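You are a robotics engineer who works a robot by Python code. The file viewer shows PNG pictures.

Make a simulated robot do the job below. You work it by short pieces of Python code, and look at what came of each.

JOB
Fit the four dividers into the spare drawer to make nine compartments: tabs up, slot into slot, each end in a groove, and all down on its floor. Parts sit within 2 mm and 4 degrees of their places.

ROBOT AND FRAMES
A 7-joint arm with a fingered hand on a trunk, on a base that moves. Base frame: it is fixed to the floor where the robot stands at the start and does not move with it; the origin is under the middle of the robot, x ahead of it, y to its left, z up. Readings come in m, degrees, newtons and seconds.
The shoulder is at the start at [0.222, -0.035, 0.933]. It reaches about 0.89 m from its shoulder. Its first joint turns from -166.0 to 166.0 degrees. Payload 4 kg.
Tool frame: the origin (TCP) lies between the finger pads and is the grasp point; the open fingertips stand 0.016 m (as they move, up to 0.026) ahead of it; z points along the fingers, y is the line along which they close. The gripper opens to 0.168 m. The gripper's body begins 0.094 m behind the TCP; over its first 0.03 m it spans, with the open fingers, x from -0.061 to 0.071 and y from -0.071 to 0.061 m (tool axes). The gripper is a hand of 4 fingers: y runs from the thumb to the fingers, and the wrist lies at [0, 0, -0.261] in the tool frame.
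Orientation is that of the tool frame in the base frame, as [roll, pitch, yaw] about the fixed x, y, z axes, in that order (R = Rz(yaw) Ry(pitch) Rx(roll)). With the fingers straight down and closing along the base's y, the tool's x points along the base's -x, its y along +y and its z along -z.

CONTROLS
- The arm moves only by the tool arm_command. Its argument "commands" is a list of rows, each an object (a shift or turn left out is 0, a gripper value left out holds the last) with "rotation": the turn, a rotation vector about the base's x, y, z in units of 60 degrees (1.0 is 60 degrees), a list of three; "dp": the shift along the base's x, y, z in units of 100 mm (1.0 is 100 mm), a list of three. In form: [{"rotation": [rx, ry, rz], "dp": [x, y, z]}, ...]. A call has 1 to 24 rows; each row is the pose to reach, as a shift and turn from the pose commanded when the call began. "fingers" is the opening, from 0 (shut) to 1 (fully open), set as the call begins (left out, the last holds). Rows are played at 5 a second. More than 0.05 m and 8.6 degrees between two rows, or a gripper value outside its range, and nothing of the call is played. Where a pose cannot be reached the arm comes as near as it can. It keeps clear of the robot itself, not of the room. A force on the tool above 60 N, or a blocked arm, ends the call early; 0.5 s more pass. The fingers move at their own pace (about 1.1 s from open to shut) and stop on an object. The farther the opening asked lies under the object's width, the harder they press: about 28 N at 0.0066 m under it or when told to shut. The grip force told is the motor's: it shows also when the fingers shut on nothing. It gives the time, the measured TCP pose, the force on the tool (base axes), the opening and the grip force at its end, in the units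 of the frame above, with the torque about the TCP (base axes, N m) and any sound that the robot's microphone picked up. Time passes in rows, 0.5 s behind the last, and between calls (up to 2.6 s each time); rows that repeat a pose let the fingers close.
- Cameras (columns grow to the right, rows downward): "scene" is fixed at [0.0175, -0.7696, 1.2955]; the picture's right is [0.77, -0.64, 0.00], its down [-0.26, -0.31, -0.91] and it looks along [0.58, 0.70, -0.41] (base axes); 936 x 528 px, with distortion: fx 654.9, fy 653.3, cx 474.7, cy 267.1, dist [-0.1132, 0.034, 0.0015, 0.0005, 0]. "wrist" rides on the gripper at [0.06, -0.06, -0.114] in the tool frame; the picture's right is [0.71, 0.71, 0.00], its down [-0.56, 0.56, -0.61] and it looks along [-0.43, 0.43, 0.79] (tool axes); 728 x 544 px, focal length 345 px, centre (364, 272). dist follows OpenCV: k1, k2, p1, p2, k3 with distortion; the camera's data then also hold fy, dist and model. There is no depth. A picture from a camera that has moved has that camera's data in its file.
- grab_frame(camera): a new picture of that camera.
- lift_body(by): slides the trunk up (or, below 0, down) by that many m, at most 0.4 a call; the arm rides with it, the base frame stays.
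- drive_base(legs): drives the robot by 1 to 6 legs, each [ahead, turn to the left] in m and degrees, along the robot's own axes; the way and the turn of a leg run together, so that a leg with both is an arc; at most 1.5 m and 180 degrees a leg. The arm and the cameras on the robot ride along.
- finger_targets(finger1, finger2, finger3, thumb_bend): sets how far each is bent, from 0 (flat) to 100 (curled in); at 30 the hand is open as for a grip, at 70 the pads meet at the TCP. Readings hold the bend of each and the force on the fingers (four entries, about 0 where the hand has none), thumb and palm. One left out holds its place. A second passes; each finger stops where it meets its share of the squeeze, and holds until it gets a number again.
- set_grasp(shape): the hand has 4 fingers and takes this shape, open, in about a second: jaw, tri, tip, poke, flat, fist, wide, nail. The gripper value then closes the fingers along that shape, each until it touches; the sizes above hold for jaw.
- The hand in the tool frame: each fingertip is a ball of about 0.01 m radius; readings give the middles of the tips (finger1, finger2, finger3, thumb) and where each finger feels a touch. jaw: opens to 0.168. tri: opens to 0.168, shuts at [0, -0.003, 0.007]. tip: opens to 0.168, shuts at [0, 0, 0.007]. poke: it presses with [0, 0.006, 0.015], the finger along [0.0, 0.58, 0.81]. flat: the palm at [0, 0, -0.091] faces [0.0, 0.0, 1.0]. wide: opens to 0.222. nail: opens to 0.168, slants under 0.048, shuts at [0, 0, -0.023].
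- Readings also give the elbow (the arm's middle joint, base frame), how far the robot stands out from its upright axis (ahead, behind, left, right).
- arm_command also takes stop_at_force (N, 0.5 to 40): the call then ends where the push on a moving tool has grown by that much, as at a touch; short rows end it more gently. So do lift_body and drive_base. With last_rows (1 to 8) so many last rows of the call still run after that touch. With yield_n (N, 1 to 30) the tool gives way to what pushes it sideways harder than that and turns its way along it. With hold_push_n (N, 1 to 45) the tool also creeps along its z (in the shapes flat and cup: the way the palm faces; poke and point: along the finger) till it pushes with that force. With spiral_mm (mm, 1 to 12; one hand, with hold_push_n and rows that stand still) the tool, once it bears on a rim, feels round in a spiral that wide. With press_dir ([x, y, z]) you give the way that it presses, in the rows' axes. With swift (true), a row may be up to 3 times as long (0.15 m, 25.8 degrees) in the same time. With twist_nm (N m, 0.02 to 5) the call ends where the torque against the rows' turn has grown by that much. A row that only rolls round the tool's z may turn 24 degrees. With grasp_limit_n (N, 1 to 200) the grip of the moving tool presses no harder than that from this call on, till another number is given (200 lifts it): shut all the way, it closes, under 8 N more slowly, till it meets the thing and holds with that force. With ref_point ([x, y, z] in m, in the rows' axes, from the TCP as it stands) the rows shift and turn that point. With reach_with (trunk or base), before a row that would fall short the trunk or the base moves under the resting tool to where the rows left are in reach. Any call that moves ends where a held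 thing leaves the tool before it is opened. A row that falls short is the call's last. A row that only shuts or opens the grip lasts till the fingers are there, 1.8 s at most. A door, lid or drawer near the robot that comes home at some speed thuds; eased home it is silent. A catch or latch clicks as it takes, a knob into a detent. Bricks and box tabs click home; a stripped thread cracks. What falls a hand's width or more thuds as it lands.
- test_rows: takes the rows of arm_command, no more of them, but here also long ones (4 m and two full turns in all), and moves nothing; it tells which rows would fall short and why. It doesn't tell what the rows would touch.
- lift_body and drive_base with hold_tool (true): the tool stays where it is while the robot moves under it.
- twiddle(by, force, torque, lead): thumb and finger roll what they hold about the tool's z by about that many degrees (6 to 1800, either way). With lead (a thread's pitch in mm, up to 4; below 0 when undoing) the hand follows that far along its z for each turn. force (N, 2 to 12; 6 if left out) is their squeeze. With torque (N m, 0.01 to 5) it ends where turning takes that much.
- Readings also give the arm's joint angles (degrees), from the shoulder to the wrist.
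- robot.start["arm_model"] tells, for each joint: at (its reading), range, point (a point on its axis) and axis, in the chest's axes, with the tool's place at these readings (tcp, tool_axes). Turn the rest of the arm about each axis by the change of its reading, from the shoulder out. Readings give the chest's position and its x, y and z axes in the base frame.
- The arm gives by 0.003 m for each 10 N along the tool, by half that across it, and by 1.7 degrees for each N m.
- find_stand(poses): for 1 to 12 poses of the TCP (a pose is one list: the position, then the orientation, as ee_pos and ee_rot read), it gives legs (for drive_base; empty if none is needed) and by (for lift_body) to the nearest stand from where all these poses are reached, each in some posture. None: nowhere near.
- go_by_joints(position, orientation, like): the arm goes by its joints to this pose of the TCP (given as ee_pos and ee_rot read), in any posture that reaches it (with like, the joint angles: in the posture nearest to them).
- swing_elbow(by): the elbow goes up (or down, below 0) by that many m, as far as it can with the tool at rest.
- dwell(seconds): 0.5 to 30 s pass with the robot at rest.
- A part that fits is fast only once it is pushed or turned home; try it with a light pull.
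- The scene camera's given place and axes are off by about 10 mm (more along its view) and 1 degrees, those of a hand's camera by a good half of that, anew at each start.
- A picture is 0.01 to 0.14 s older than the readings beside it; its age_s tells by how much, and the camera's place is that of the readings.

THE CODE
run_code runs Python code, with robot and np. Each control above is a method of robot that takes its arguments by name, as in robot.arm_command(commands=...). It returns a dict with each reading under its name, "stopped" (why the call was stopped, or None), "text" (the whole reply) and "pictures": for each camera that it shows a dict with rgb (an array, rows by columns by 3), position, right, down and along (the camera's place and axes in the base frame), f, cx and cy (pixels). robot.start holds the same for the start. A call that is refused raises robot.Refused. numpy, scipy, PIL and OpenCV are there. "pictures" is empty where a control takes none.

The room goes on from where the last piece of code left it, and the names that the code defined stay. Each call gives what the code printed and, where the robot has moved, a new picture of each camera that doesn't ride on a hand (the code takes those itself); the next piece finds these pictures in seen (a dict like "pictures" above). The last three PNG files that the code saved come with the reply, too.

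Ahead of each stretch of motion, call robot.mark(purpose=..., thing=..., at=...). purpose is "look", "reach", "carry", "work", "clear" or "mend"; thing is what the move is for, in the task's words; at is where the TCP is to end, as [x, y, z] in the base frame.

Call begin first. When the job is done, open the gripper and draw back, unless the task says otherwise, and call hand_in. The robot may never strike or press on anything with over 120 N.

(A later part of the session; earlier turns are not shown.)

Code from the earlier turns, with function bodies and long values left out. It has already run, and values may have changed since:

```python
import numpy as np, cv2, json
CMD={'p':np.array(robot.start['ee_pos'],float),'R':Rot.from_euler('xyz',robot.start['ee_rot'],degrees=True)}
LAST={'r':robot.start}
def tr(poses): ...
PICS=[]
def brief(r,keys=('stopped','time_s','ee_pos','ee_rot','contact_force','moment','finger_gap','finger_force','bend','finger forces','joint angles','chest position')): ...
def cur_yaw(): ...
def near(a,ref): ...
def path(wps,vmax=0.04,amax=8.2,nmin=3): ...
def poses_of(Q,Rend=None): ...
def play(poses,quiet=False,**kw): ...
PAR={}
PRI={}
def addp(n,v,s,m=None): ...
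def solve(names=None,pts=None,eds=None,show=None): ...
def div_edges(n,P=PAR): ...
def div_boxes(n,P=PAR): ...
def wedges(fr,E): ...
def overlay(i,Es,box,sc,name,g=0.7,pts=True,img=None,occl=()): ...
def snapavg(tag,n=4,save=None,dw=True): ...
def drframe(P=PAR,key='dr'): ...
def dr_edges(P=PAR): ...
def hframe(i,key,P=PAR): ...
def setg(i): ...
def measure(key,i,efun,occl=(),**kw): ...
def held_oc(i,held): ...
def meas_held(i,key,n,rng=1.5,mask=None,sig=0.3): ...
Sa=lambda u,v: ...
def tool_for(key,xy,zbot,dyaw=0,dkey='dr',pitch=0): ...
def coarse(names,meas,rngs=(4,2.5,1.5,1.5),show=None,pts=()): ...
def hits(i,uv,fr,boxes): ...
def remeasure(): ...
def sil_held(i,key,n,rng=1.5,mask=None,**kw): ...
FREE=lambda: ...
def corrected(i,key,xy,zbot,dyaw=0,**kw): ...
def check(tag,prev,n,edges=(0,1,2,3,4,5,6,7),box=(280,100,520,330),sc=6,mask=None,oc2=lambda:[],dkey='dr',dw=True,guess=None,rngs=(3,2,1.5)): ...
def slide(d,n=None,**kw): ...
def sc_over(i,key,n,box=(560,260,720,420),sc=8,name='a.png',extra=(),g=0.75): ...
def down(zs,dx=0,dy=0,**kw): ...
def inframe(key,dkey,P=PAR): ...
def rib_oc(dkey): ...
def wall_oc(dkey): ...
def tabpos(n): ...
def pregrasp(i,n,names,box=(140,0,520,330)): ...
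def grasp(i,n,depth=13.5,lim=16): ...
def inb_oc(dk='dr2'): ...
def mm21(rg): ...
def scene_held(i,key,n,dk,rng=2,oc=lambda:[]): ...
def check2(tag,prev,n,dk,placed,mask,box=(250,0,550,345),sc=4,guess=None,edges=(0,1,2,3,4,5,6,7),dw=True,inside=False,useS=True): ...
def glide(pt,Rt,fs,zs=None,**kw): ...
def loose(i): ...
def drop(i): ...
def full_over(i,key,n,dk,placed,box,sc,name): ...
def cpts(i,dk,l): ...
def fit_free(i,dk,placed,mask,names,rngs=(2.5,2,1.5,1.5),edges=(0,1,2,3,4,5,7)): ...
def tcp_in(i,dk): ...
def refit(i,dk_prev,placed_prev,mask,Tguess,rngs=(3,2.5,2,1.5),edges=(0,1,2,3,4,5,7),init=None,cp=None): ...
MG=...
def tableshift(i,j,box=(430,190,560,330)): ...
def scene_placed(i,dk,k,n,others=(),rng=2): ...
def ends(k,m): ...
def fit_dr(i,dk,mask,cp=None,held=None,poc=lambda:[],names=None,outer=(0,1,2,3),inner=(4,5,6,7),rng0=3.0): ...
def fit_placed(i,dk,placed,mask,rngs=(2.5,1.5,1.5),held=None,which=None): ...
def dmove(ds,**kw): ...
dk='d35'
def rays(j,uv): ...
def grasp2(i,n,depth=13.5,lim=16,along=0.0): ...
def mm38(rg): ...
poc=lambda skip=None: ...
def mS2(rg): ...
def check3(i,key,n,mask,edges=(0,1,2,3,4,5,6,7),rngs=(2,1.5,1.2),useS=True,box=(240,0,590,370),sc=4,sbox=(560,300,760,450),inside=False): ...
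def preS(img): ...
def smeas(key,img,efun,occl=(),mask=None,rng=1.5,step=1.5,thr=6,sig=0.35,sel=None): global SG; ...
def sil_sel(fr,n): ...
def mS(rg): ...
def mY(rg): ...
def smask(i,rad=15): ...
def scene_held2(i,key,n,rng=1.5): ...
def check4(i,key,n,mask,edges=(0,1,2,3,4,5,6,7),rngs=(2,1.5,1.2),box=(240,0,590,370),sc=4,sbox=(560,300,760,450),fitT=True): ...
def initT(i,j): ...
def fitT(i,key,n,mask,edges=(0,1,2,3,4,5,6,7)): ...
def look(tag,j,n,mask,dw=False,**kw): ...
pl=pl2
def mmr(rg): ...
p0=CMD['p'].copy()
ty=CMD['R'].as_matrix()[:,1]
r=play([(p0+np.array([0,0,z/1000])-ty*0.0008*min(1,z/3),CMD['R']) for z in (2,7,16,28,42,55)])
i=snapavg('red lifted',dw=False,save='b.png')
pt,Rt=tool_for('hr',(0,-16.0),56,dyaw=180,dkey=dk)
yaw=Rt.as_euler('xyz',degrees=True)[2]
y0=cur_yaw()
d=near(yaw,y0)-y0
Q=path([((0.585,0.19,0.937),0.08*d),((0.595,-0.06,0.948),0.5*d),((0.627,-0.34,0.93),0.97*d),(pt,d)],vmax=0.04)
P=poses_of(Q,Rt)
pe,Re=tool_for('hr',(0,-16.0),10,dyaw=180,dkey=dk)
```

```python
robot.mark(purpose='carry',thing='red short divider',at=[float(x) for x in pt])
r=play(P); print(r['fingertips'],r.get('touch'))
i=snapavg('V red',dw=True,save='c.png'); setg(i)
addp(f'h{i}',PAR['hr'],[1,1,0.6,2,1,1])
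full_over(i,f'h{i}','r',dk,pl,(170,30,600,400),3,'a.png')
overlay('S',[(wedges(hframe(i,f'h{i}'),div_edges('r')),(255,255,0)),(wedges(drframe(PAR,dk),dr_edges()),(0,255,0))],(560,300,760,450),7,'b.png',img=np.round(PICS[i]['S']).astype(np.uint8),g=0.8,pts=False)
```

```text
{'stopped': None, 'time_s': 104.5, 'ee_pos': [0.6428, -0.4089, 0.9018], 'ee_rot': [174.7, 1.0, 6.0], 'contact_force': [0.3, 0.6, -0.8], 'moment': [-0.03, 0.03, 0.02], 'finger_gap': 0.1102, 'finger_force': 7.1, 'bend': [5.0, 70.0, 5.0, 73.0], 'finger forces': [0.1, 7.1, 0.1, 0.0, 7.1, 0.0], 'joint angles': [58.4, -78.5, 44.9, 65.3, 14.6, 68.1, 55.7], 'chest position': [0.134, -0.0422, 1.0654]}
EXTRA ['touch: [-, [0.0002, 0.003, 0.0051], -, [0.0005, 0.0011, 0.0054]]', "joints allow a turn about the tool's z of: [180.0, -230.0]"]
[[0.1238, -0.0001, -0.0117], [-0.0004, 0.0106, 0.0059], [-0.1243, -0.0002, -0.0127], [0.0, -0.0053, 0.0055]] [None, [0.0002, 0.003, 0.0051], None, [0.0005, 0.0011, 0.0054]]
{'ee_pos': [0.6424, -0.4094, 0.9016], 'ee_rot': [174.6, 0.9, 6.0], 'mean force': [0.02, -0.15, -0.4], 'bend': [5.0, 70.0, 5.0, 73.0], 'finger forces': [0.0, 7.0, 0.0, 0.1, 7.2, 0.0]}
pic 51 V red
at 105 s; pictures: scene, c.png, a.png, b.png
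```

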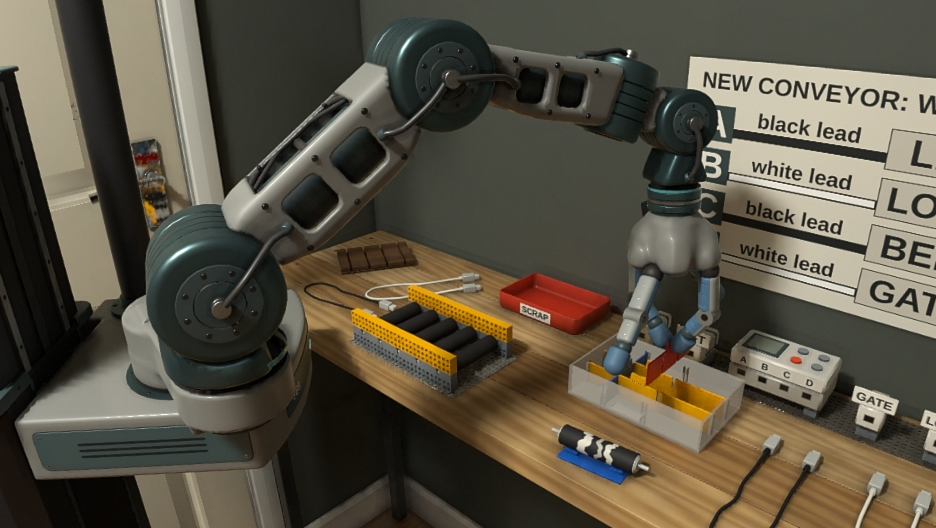

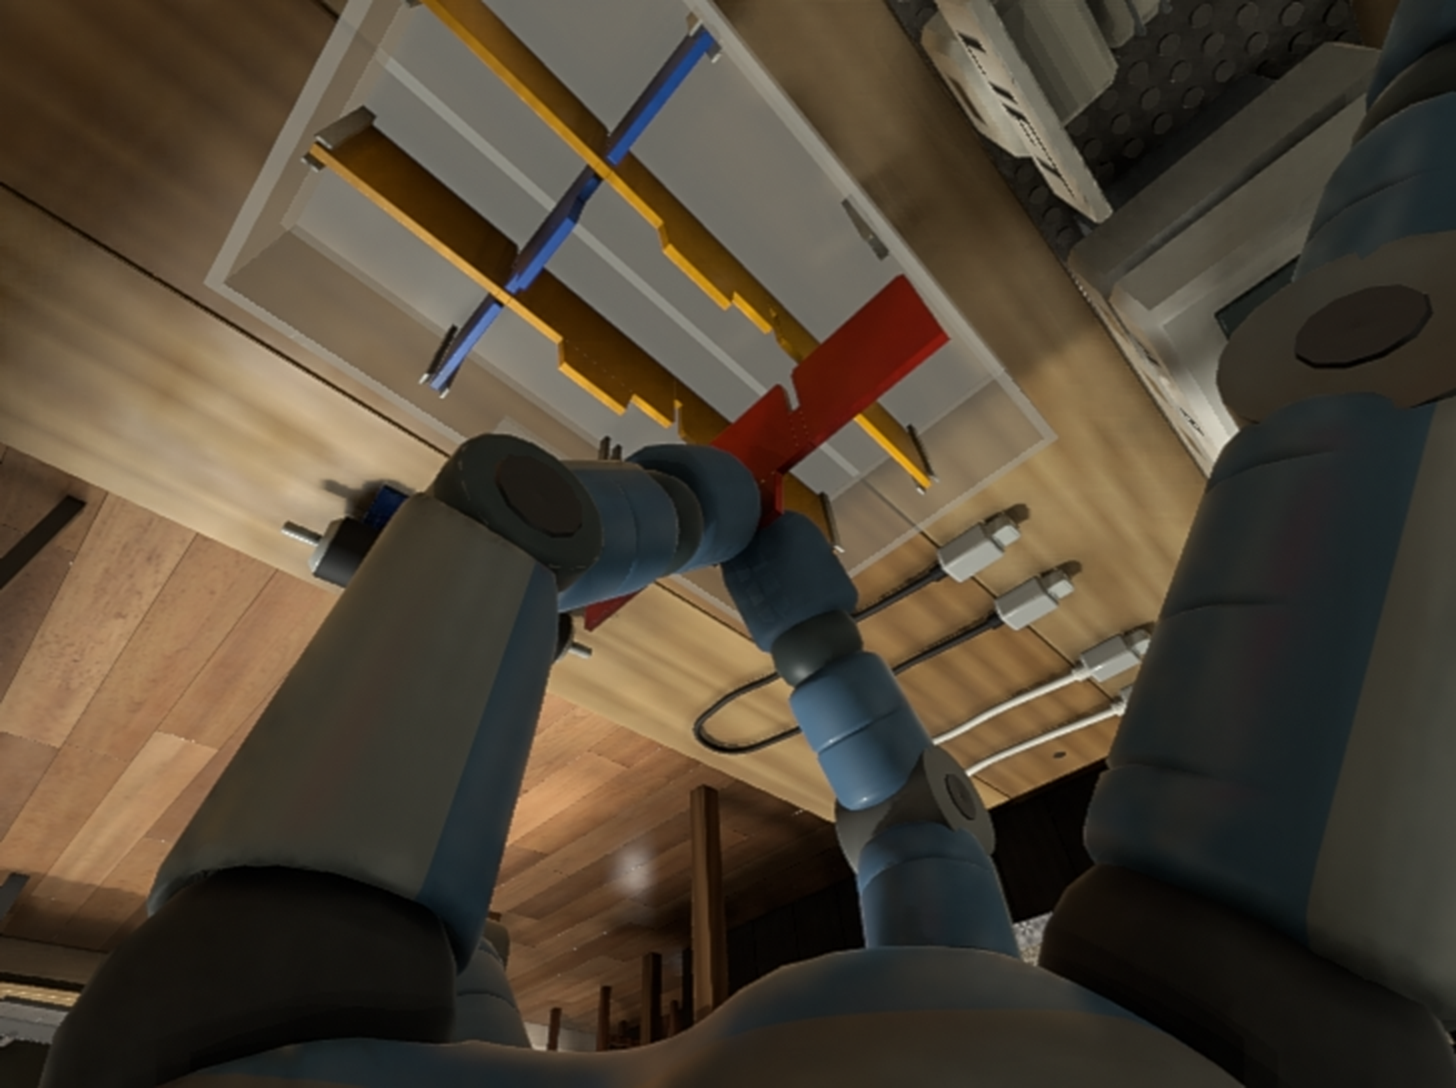

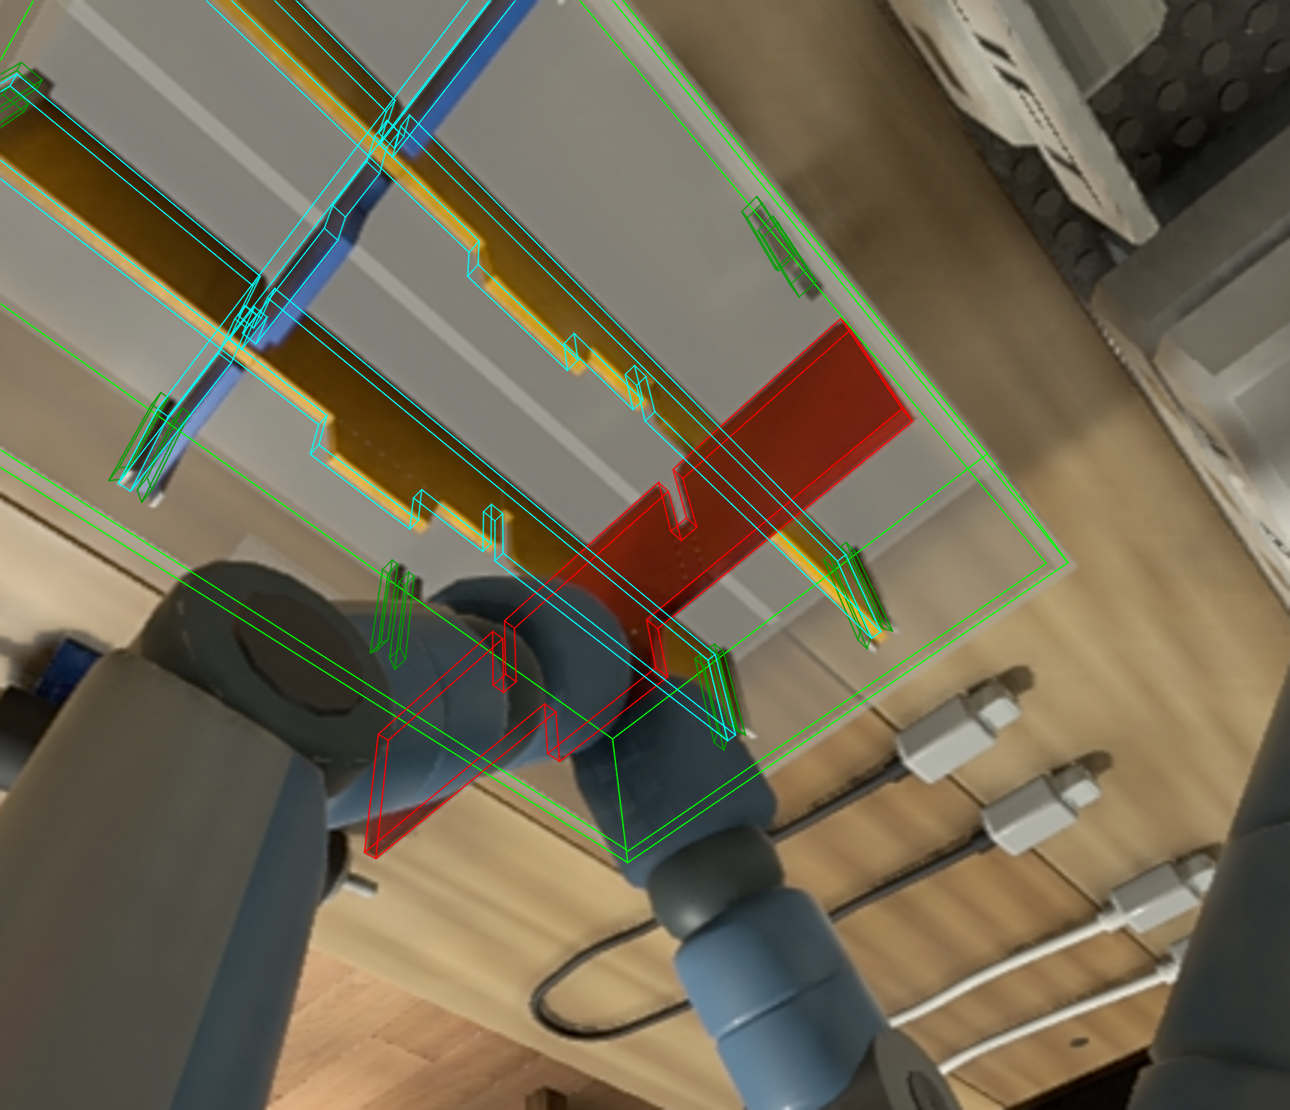

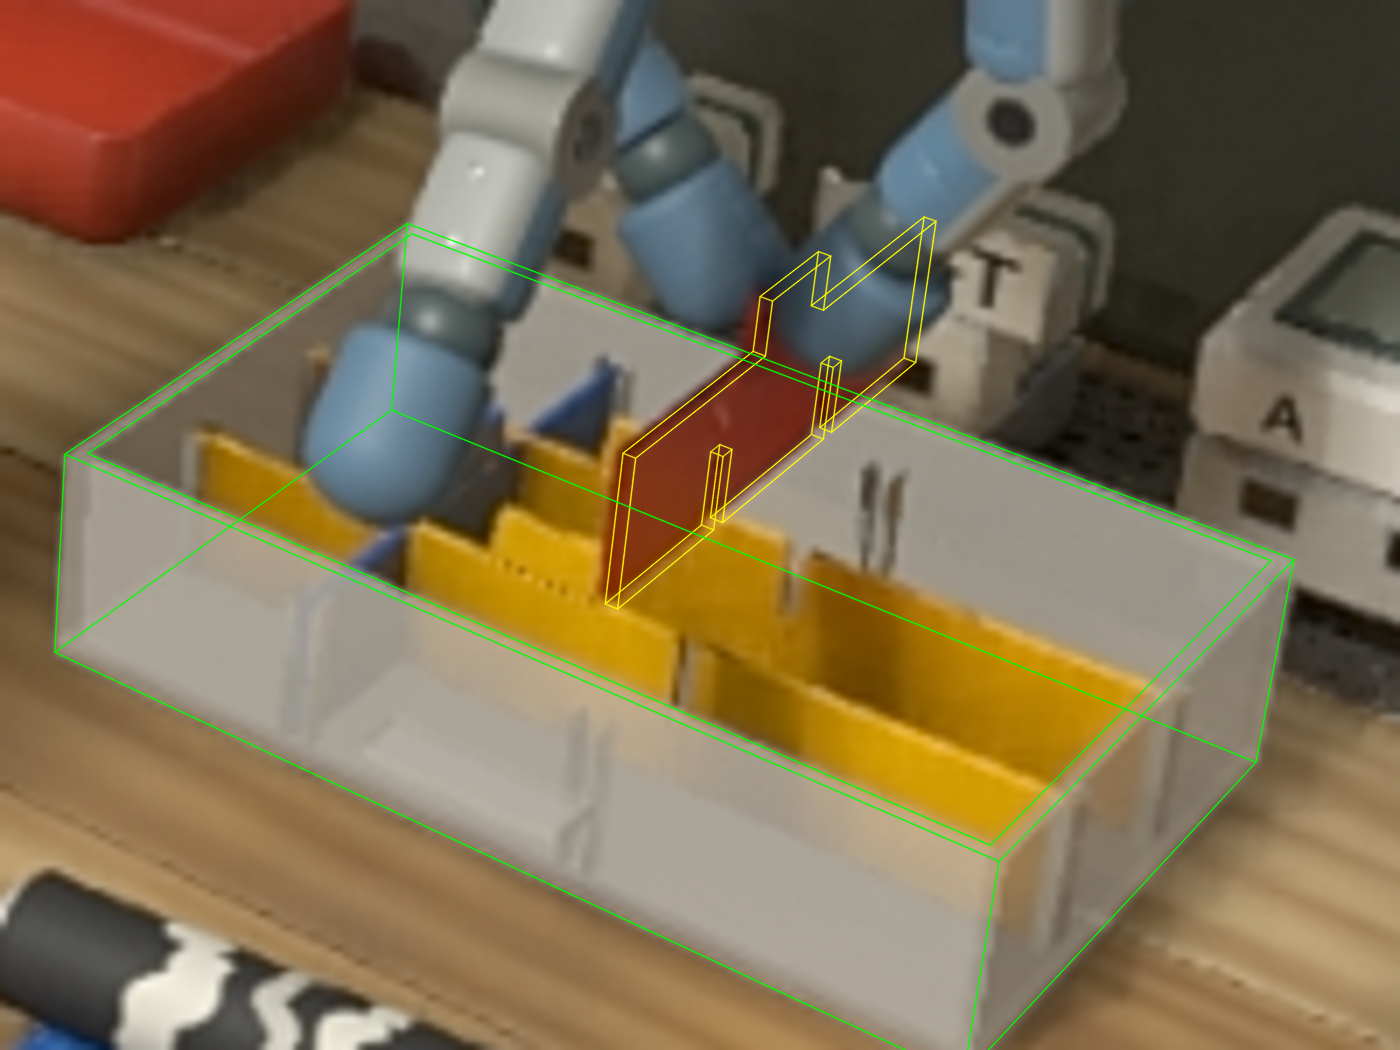

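```python
i=51; key='h51'
PRI['T51']=(np.zeros(6),np.array([3,3,1.0,.15,.15,.2]))
solve(names=['T51'],pts=cpts(i,dk,[((204,283),(-1,1,1,1)),((1058,438),(1,-1,1,1))]),eds=[])
def fitT(i,key,n,mask,edges=(0,1,2,3),thr=10):
    poc=lambda skip=None: [(inframe(k,dk),div_boxes(m)) for k,m in pl if k!=skip]
    def mo(rg): measure(('dr',i),i,lambda P: wedges(drframe(P,dk),dr_edges(P)),lambda: held_oc(i,(key,n))+poc(),mask=mask,rng=rg,thr=thr,sig=0.35,sel=np.isin(np.arange(16),edges)); return [('dr',i)]
    coarse([f'T{i}'],mo,(2.5,2,1.5))
fitT(i,key,'r',MG)
check4(i,key,'r',MG,rngs=(1.5,1.2,1.2),box=(90,0,540,340),sc=3)
```

```text
chi2/n 0.06 n 10 it 8
T51 [-0.94  1.9  -0.18  0.01  0.01  0.01] +- [0.34 0.32 0.34 0.14 0.15 0.12]
chi2/n 0.05 n 270 it 2
chi2/n 0.05 n 271 it 0
chi2/n 0.05 n 271 it 0
T51 [-0.99  1.92 -0.52 -0.05  0.07 -0.05] +- [0.05 0.07 0.04 0.05 0.06 0.02]
chi2/n 0.42 n 817 it 3
chi2/n 0.43 n 832 it 1
chi2/n 0.43 n 830 it 1
T51 [-1.    2.07 -0.54 -0.13  0.06 -0.01] +- [0.03 0.04 0.03 0.03 0.03 0.01]
chi2/n 0.48 n 286 it 5
chi2/n 0.32 n 291 it 2
chi2/n 0.36 n 293 it 2
wrist only
 bottom ends [ 54.874  -14.9306  56.6013] [-53.9193 -15.198   57.497 ]  top mid [  0.724  -15.2391  86.9566]  rot [  -0.3362   -0.4717 -179.8592]
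chi2/n 0.43 n 346 it 2
chi2/n 0.39 n 344 it 2
chi2/n 0.36 n 342 it 1
h51 [ -1.29   2.26 -12.9   -6.14   0.56   0.05] +- [0.03 0.04 0.07 0.07 0.08 0.05]
with scene
 bottom ends [ 54.8207 -15.2882  55.8787] [-53.9723 -15.5755  56.7904]  top mid [  0.6756 -15.706   86.2412]  rot [  -0.5264   -0.4802 -179.8487]
TCP [ -0.3919 -12.1988  98.8787]
at 105 s; pictures: b.png, a.png
```

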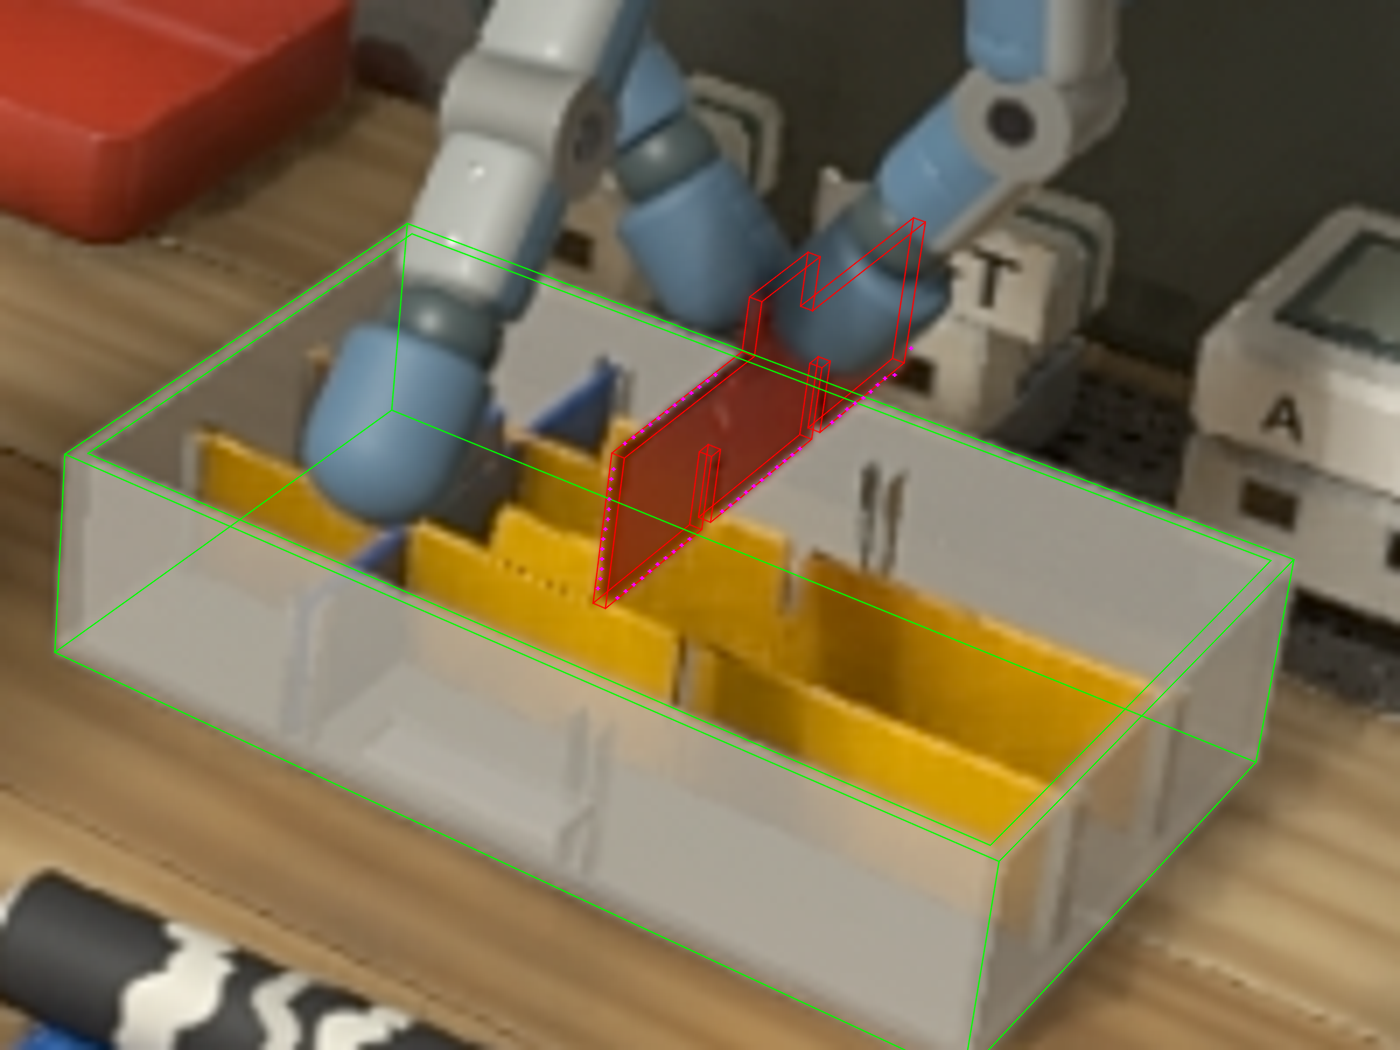

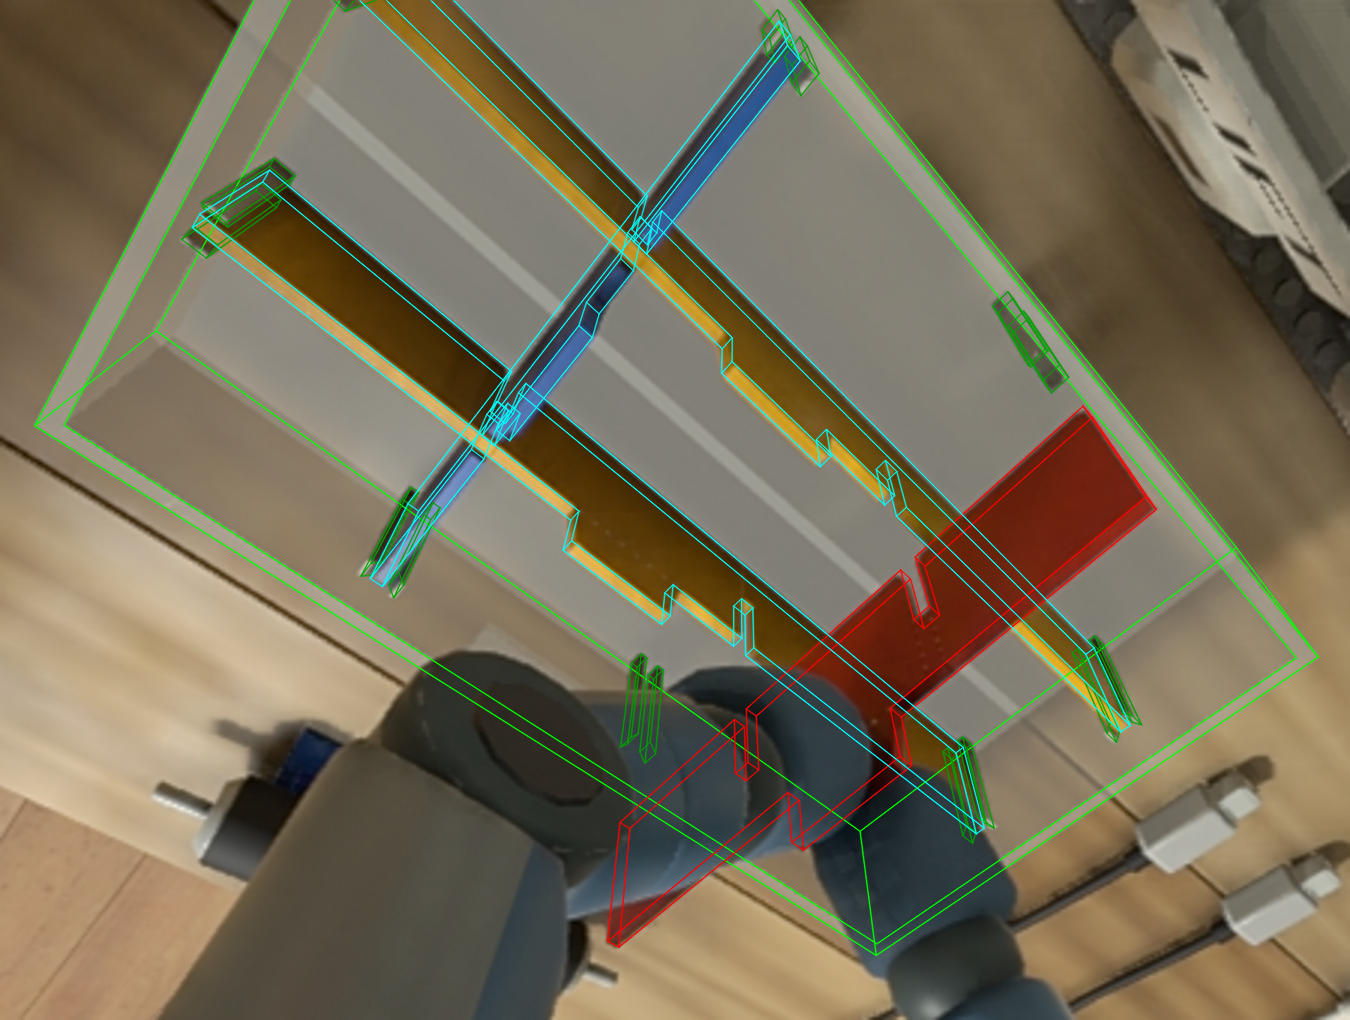

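```python
pt,Rt=tool_for('h51',(0,-16),10,dyaw=180,dkey=dk)
robot.mark(purpose='carry',thing='red short divider',at=[float(x) for x in pt])
r=dmove([(-0.3,-0.35,-2),(-0.4,-0.5,-5.5),(-0.4,-0.5,-8.5),(-0.4,-0.5,-10.2)])
i,key=look('V2 red',51,'r',MG,box=(90,0,540,340),sc=3)
```

```text
{'stopped': None, 'time_s': 106.0, 'ee_pos': [0.64, -0.4094, 0.8905], 'ee_rot': [174.6, 1.0, 6.0], 'contact_force': [0.5, -0.2, -0.6], 'moment': [-0.01, 0.04, -0.02], 'finger_gap': 0.1102, 'finger_force': 7.7, 'bend': [5.0, 70.0, 5.0, 73.0], 'finger forces': [0.0, 7.1, 0.1, 0.1, 7.2, 0.0], 'joint angles': [59.0, -78.9, 45.8, 66.0, 13.9, 66.6, 56.3], 'chest position': [0.1339, -0.0424, 1.0654]}
EXTRA ['touch: [-, [0.0003, 0.0022, 0.0051], -, [0.0, 0.0012, 0.0045]]', "joints allow a turn about the tool's z of: [180.0, -230.0]"]
pic 52 V2 red
chi2/n 0.29 n 291 it 10
chi2/n 0.09 n 285 it 1
chi2/n 0.09 n 285 it 0
T52 [ 0.38  1.01  0.14 -0.15  0.1  -0.03] +- [0.04 0.05 0.04 0.04 0.05 0.02]
chi2/n 0.44 n 883 it 3
chi2/n 0.44 n 872 it 1
T52 [ 0.38  1.14  0.12 -0.22  0.1   0.01] +- [0.02 0.03 0.02 0.02 0.03 0.01]
chi2/n 0.37 n 293 it 3
chi2/n 0.29 n 291 it 1
wrist only
 bottom ends [ 53.7649 -16.1497  46.0938] [-55.0248 -16.2151  47.3721]  top mid [ -0.2784 -16.3742  76.6393]  rot [  -0.3678   -0.6732 -179.9656]
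chi2/n 0.36 n 341 it 2
chi2/n 0.33 n 342 it 2
chi2/n 0.34 n 344 it 0
h52 [ -1.28   2.24 -12.84  -6.13   0.58   0.09] +- [0.03 0.04 0.07 0.07 0.08 0.05]
with scene
 bottom ends [ 53.7808 -16.2709  45.7977] [-55.0119 -16.6115  46.7283]  top mid [ -0.359  -16.6915  76.1698]  rot [  -0.481    -0.4901 -179.8206]
TCP [ -1.4111 -13.1936  88.7523]
at 106 s; pictures: scene, b.png, a.png
```

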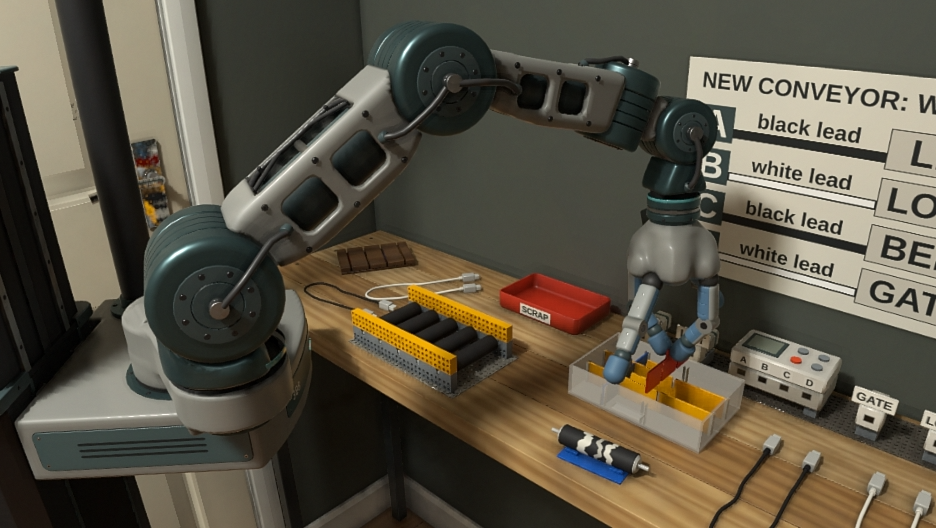

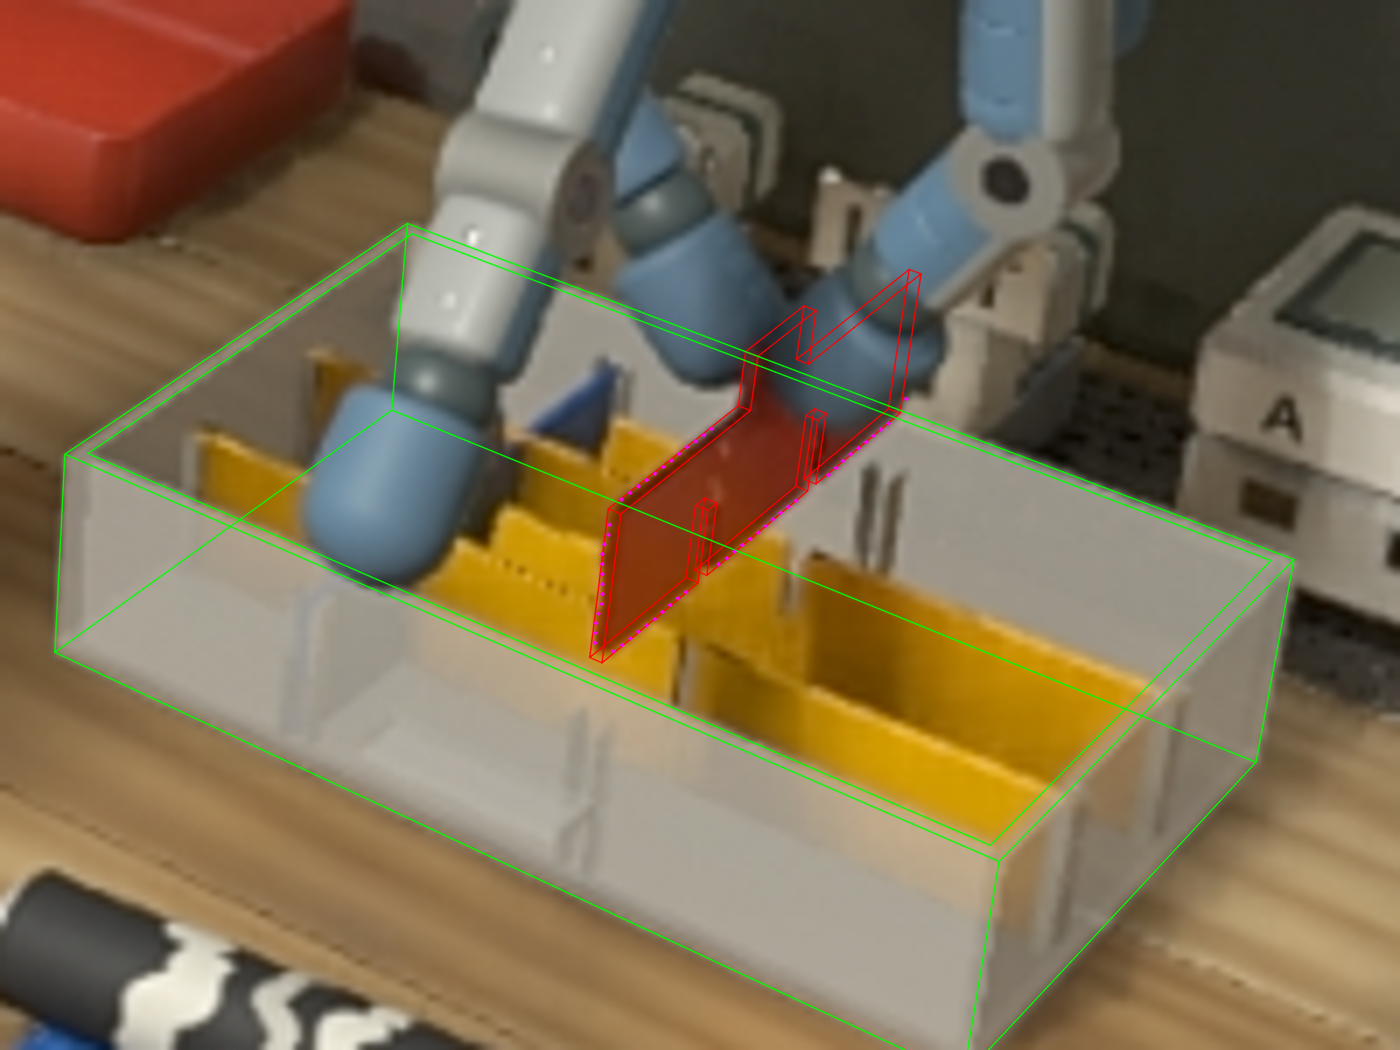

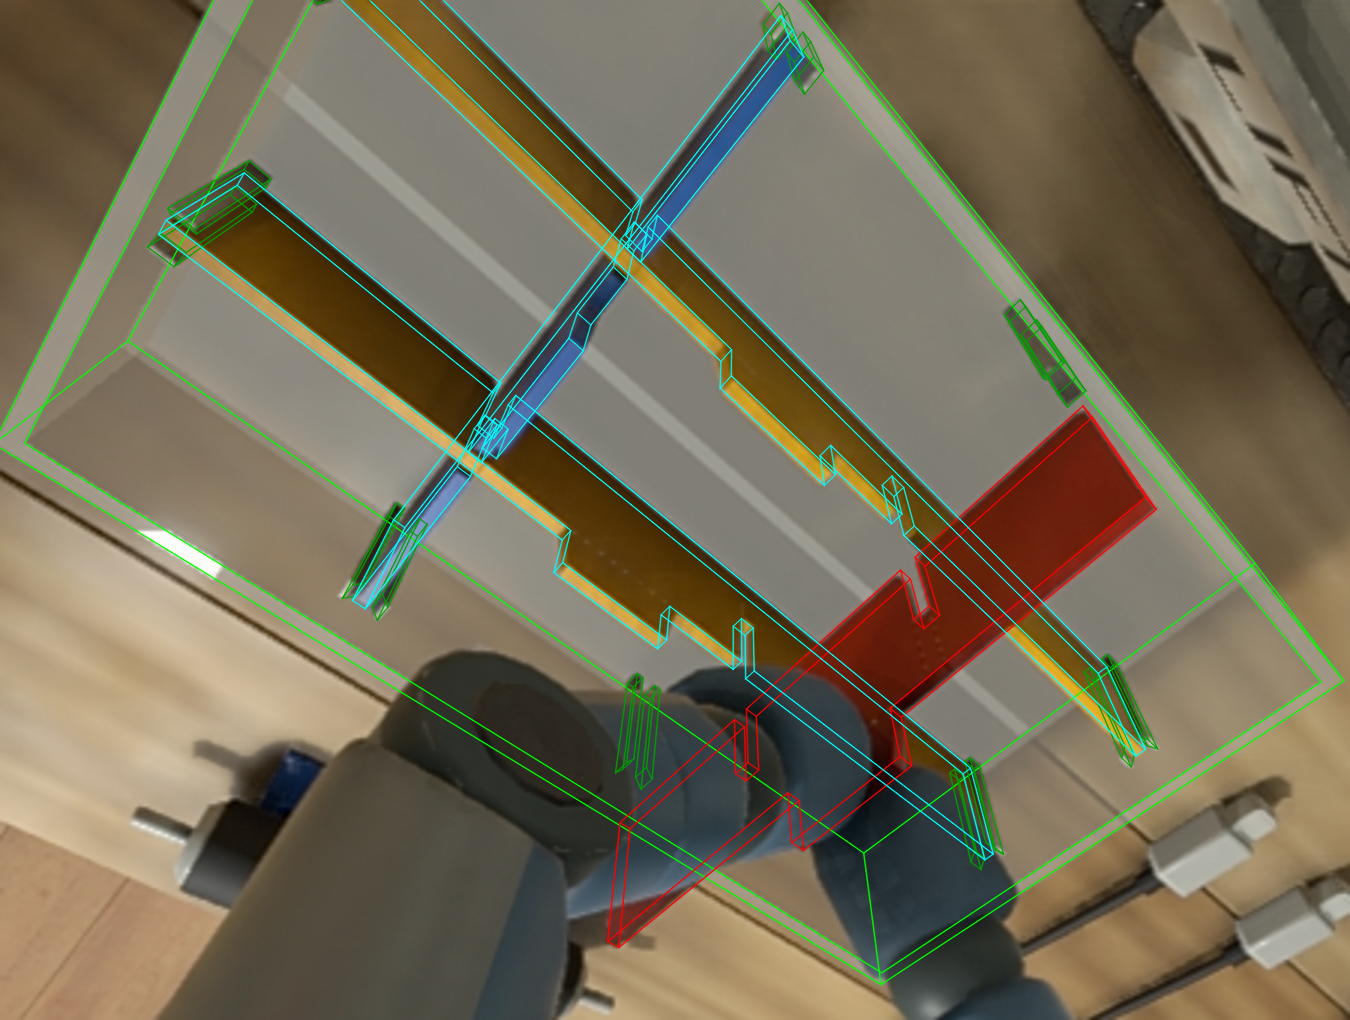

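```python
r=dmove([(0.6,0.35,-0.4),(0.7,0.4,-1.5),(0.7,0.4,-3.0),(0.7,0.4,-4.3)])
i,key=look('V3 red',52,'r',MG,box=(90,0,540,340),sc=3)
```

```text
{'stopped': None, 'time_s': 107.0, 'ee_pos': [0.6412, -0.4072, 0.8858], 'ee_rot': [174.6, 1.0, 6.0], 'contact_force': [0.0, 0.0, -0.5], 'moment': [-0.02, -0.03, -0.03], 'finger_gap': 0.1102, 'finger_force': 7.4, 'bend': [5.0, 70.0, 5.0, 73.0], 'finger forces': [0.0, 7.1, 0.0, 0.1, 7.1, 0.1], 'joint angles': [59.1, -79.1, 46.2, 66.2, 13.5, 66.0, 56.9], 'chest position': [0.1339, -0.0423, 1.0654]}
EXTRA ['touch: [-, [0.0001, 0.0037, 0.0046], -, [-0.0005, 0.0014, 0.0051]]', "joints allow a turn about the tool's z of: [180.0, -230.0]"]
pic 53 V3 red
chi2/n 0.78 n 221 it 8
chi2/n 0.49 n 230 it 3
chi2/n 0.52 n 233 it 2
T53 [ 0.48 -3.27 -0.59  0.38  0.04  0.  ] +- [0.07 0.17 0.1  0.04 0.08 0.02]
chi2/n 0.82 n 672 it 3
chi2/n 0.73 n 669 it 2
T53 [ 0.56 -3.5  -0.44  0.47  0.15 -0.05] +- [0.02 0.05 0.04 0.03 0.03 0.01]
chi2/n 0.37 n 290 it 3
chi2/n 0.32 n 291 it 2
wrist only
 bottom ends [ 54.7976 -18.9613  40.3884] [-53.9879 -18.7808  41.9709]  top mid [  0.8389 -19.3991  71.0808]  rot [ -1.0102  -0.8334 179.9049]
chi2/n 0.67 n 334 it 5
chi2/n 0.52 n 330 it 3
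chi2/n 0.48 n 331 it 2
h53 [ -1.52   1.28 -10.96  -5.79   0.11  -0.24] +- [0.03 0.04 0.09 0.07 0.1  0.06]
with scene
 bottom ends [ 54.8284 -18.5086  41.3575] [-53.9504 -18.0624  43.3104]  top mid [  0.9742 -18.6785  72.2356]  rot [ -0.7487  -1.0285 179.765 ]
TCP [ -0.3284 -16.4448  83.0723]
at 107 s; pictures: scene, b.png, a.png
```

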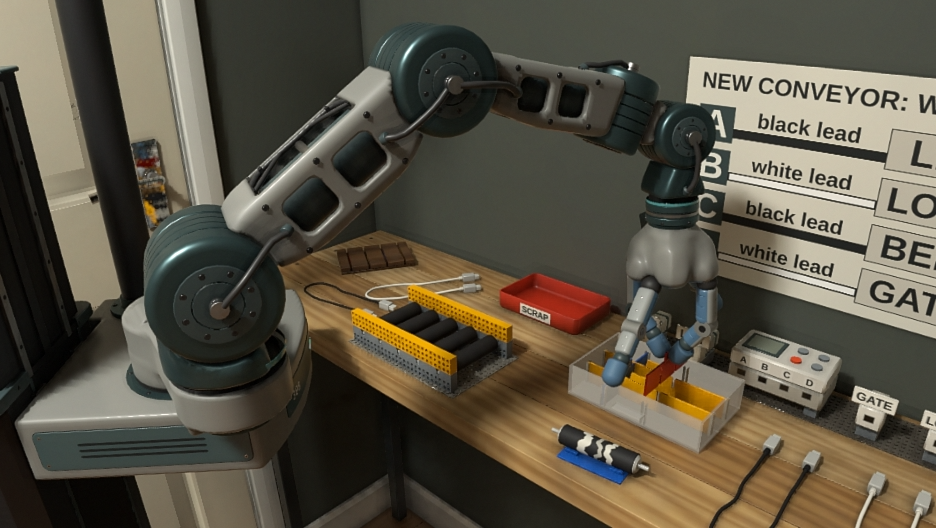

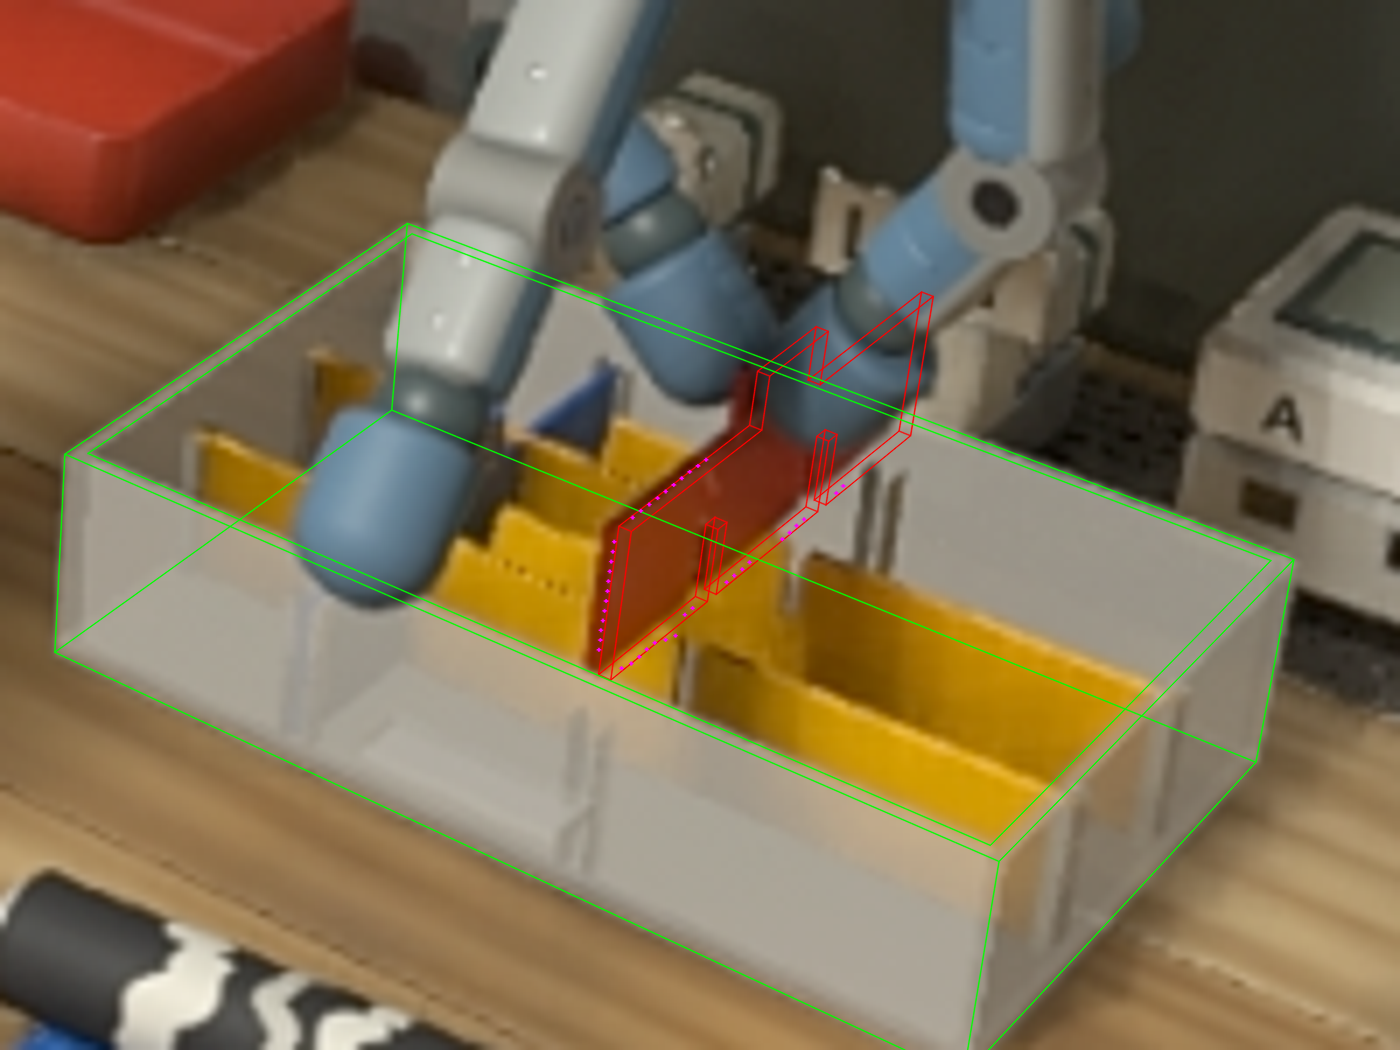

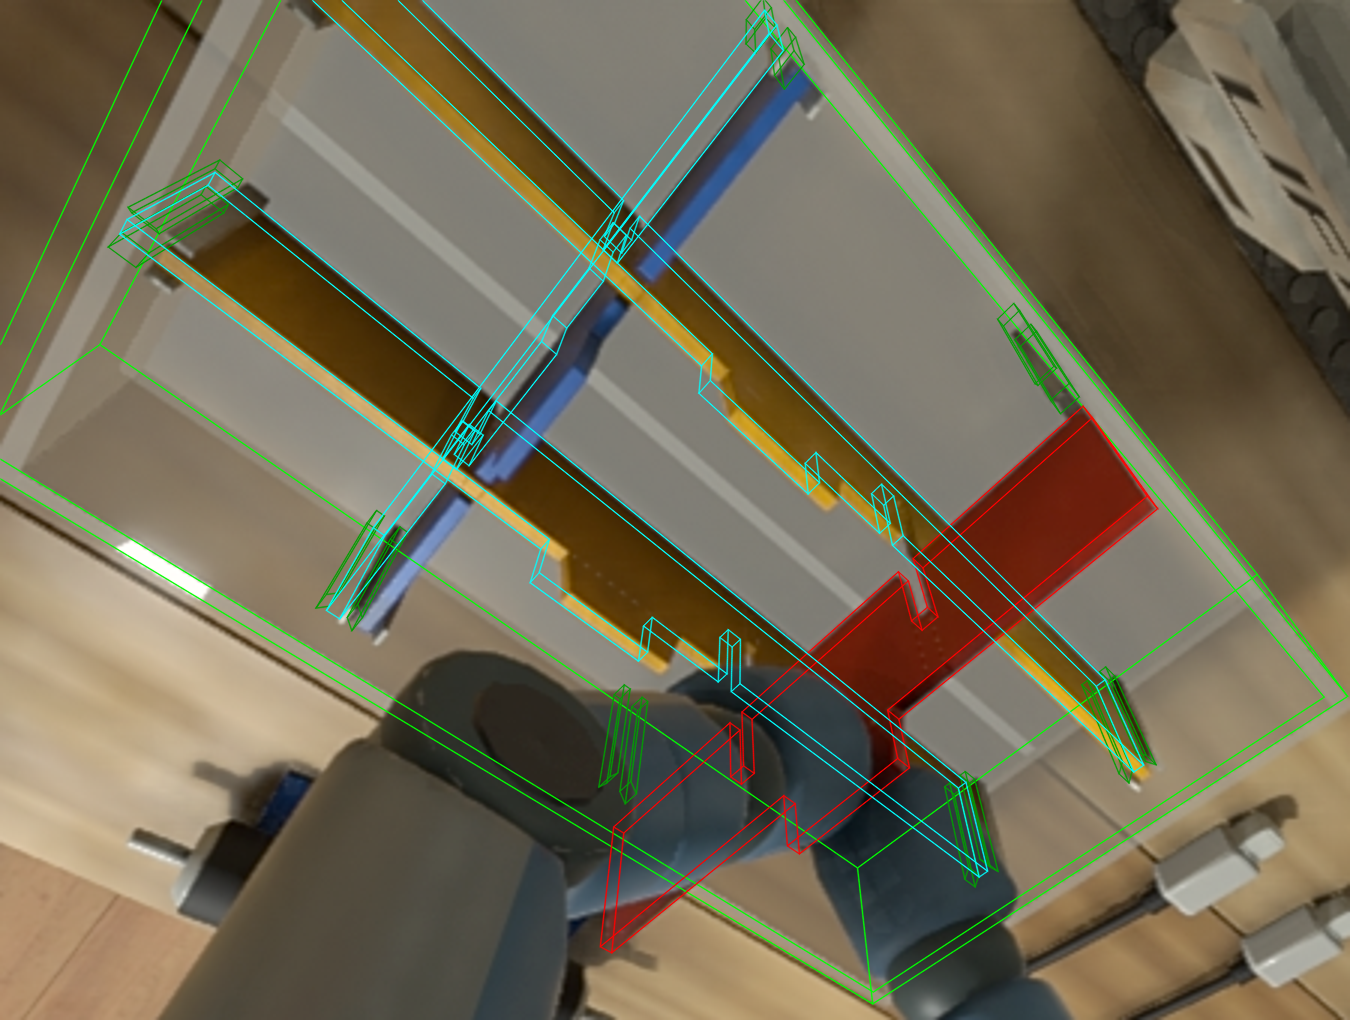

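```python
i=53; key='h53'
def relook(i,j,n,mask,T0,**kw):
    key=f'h{i}'; addp(key,PAR[f'h{j}'],[.5,.5,.4,.7,.8,.3]); PAR[f'T{i}']=np.array(T0,float); PRI[f'T{i}']=(np.array(T0,float),np.array([2,2,2,.1,.1,.1]))
    fitT(i,key,n,mask); check4(i,key,n,mask,rngs=(1.3,1.2),**kw); return i,key
relook(53,52,'r',MG,PAR['T52'],box=(90,0,540,340),sc=3)
```

```text
chi2/n 0.76 n 299 it 8
chi2/n 0.70 n 299 it 3
chi2/n 0.68 n 299 it 2
T53 [-0.23  1.21  0.2   0.24 -0.37 -0.  ] +- [0.04 0.05 0.04 0.04 0.05 0.02]
chi2/n 0.65 n 897 it 4
chi2/n 0.52 n 880 it 2
T53 [ 0.02  1.56  0.23 -0.1   0.02  0.03] +- [0.02 0.03 0.02 0.02 0.03 0.01]
chi2/n 0.37 n 290 it 3
chi2/n 0.32 n 291 it 2
wrist only
 bottom ends [ 54.8394 -14.2199  41.1553] [-53.9482 -14.1758  42.5989]  top mid [  0.8423 -14.4247  71.7826]  rot [ -0.4343  -0.7602 179.9768]
chi2/n 0.38 n 343 it 3
chi2/n 0.30 n 337 it 2
chi2/n 0.31 n 338 it 1
h53 [ -1.31   2.28 -12.92  -6.2    0.68   0.11] +- [0.03 0.04 0.07 0.07 0.09 0.05]
with scene
 bottom ends [ 54.9049 -14.3677  40.7816] [-53.8887 -14.772   41.5755]  top mid [  0.7275 -14.8791  71.0851]  rot [  -0.5939   -0.4181 -179.7871]
TCP [ -0.3444 -11.3517  83.7423]
at 107 s; pictures: b.png, a.png
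```

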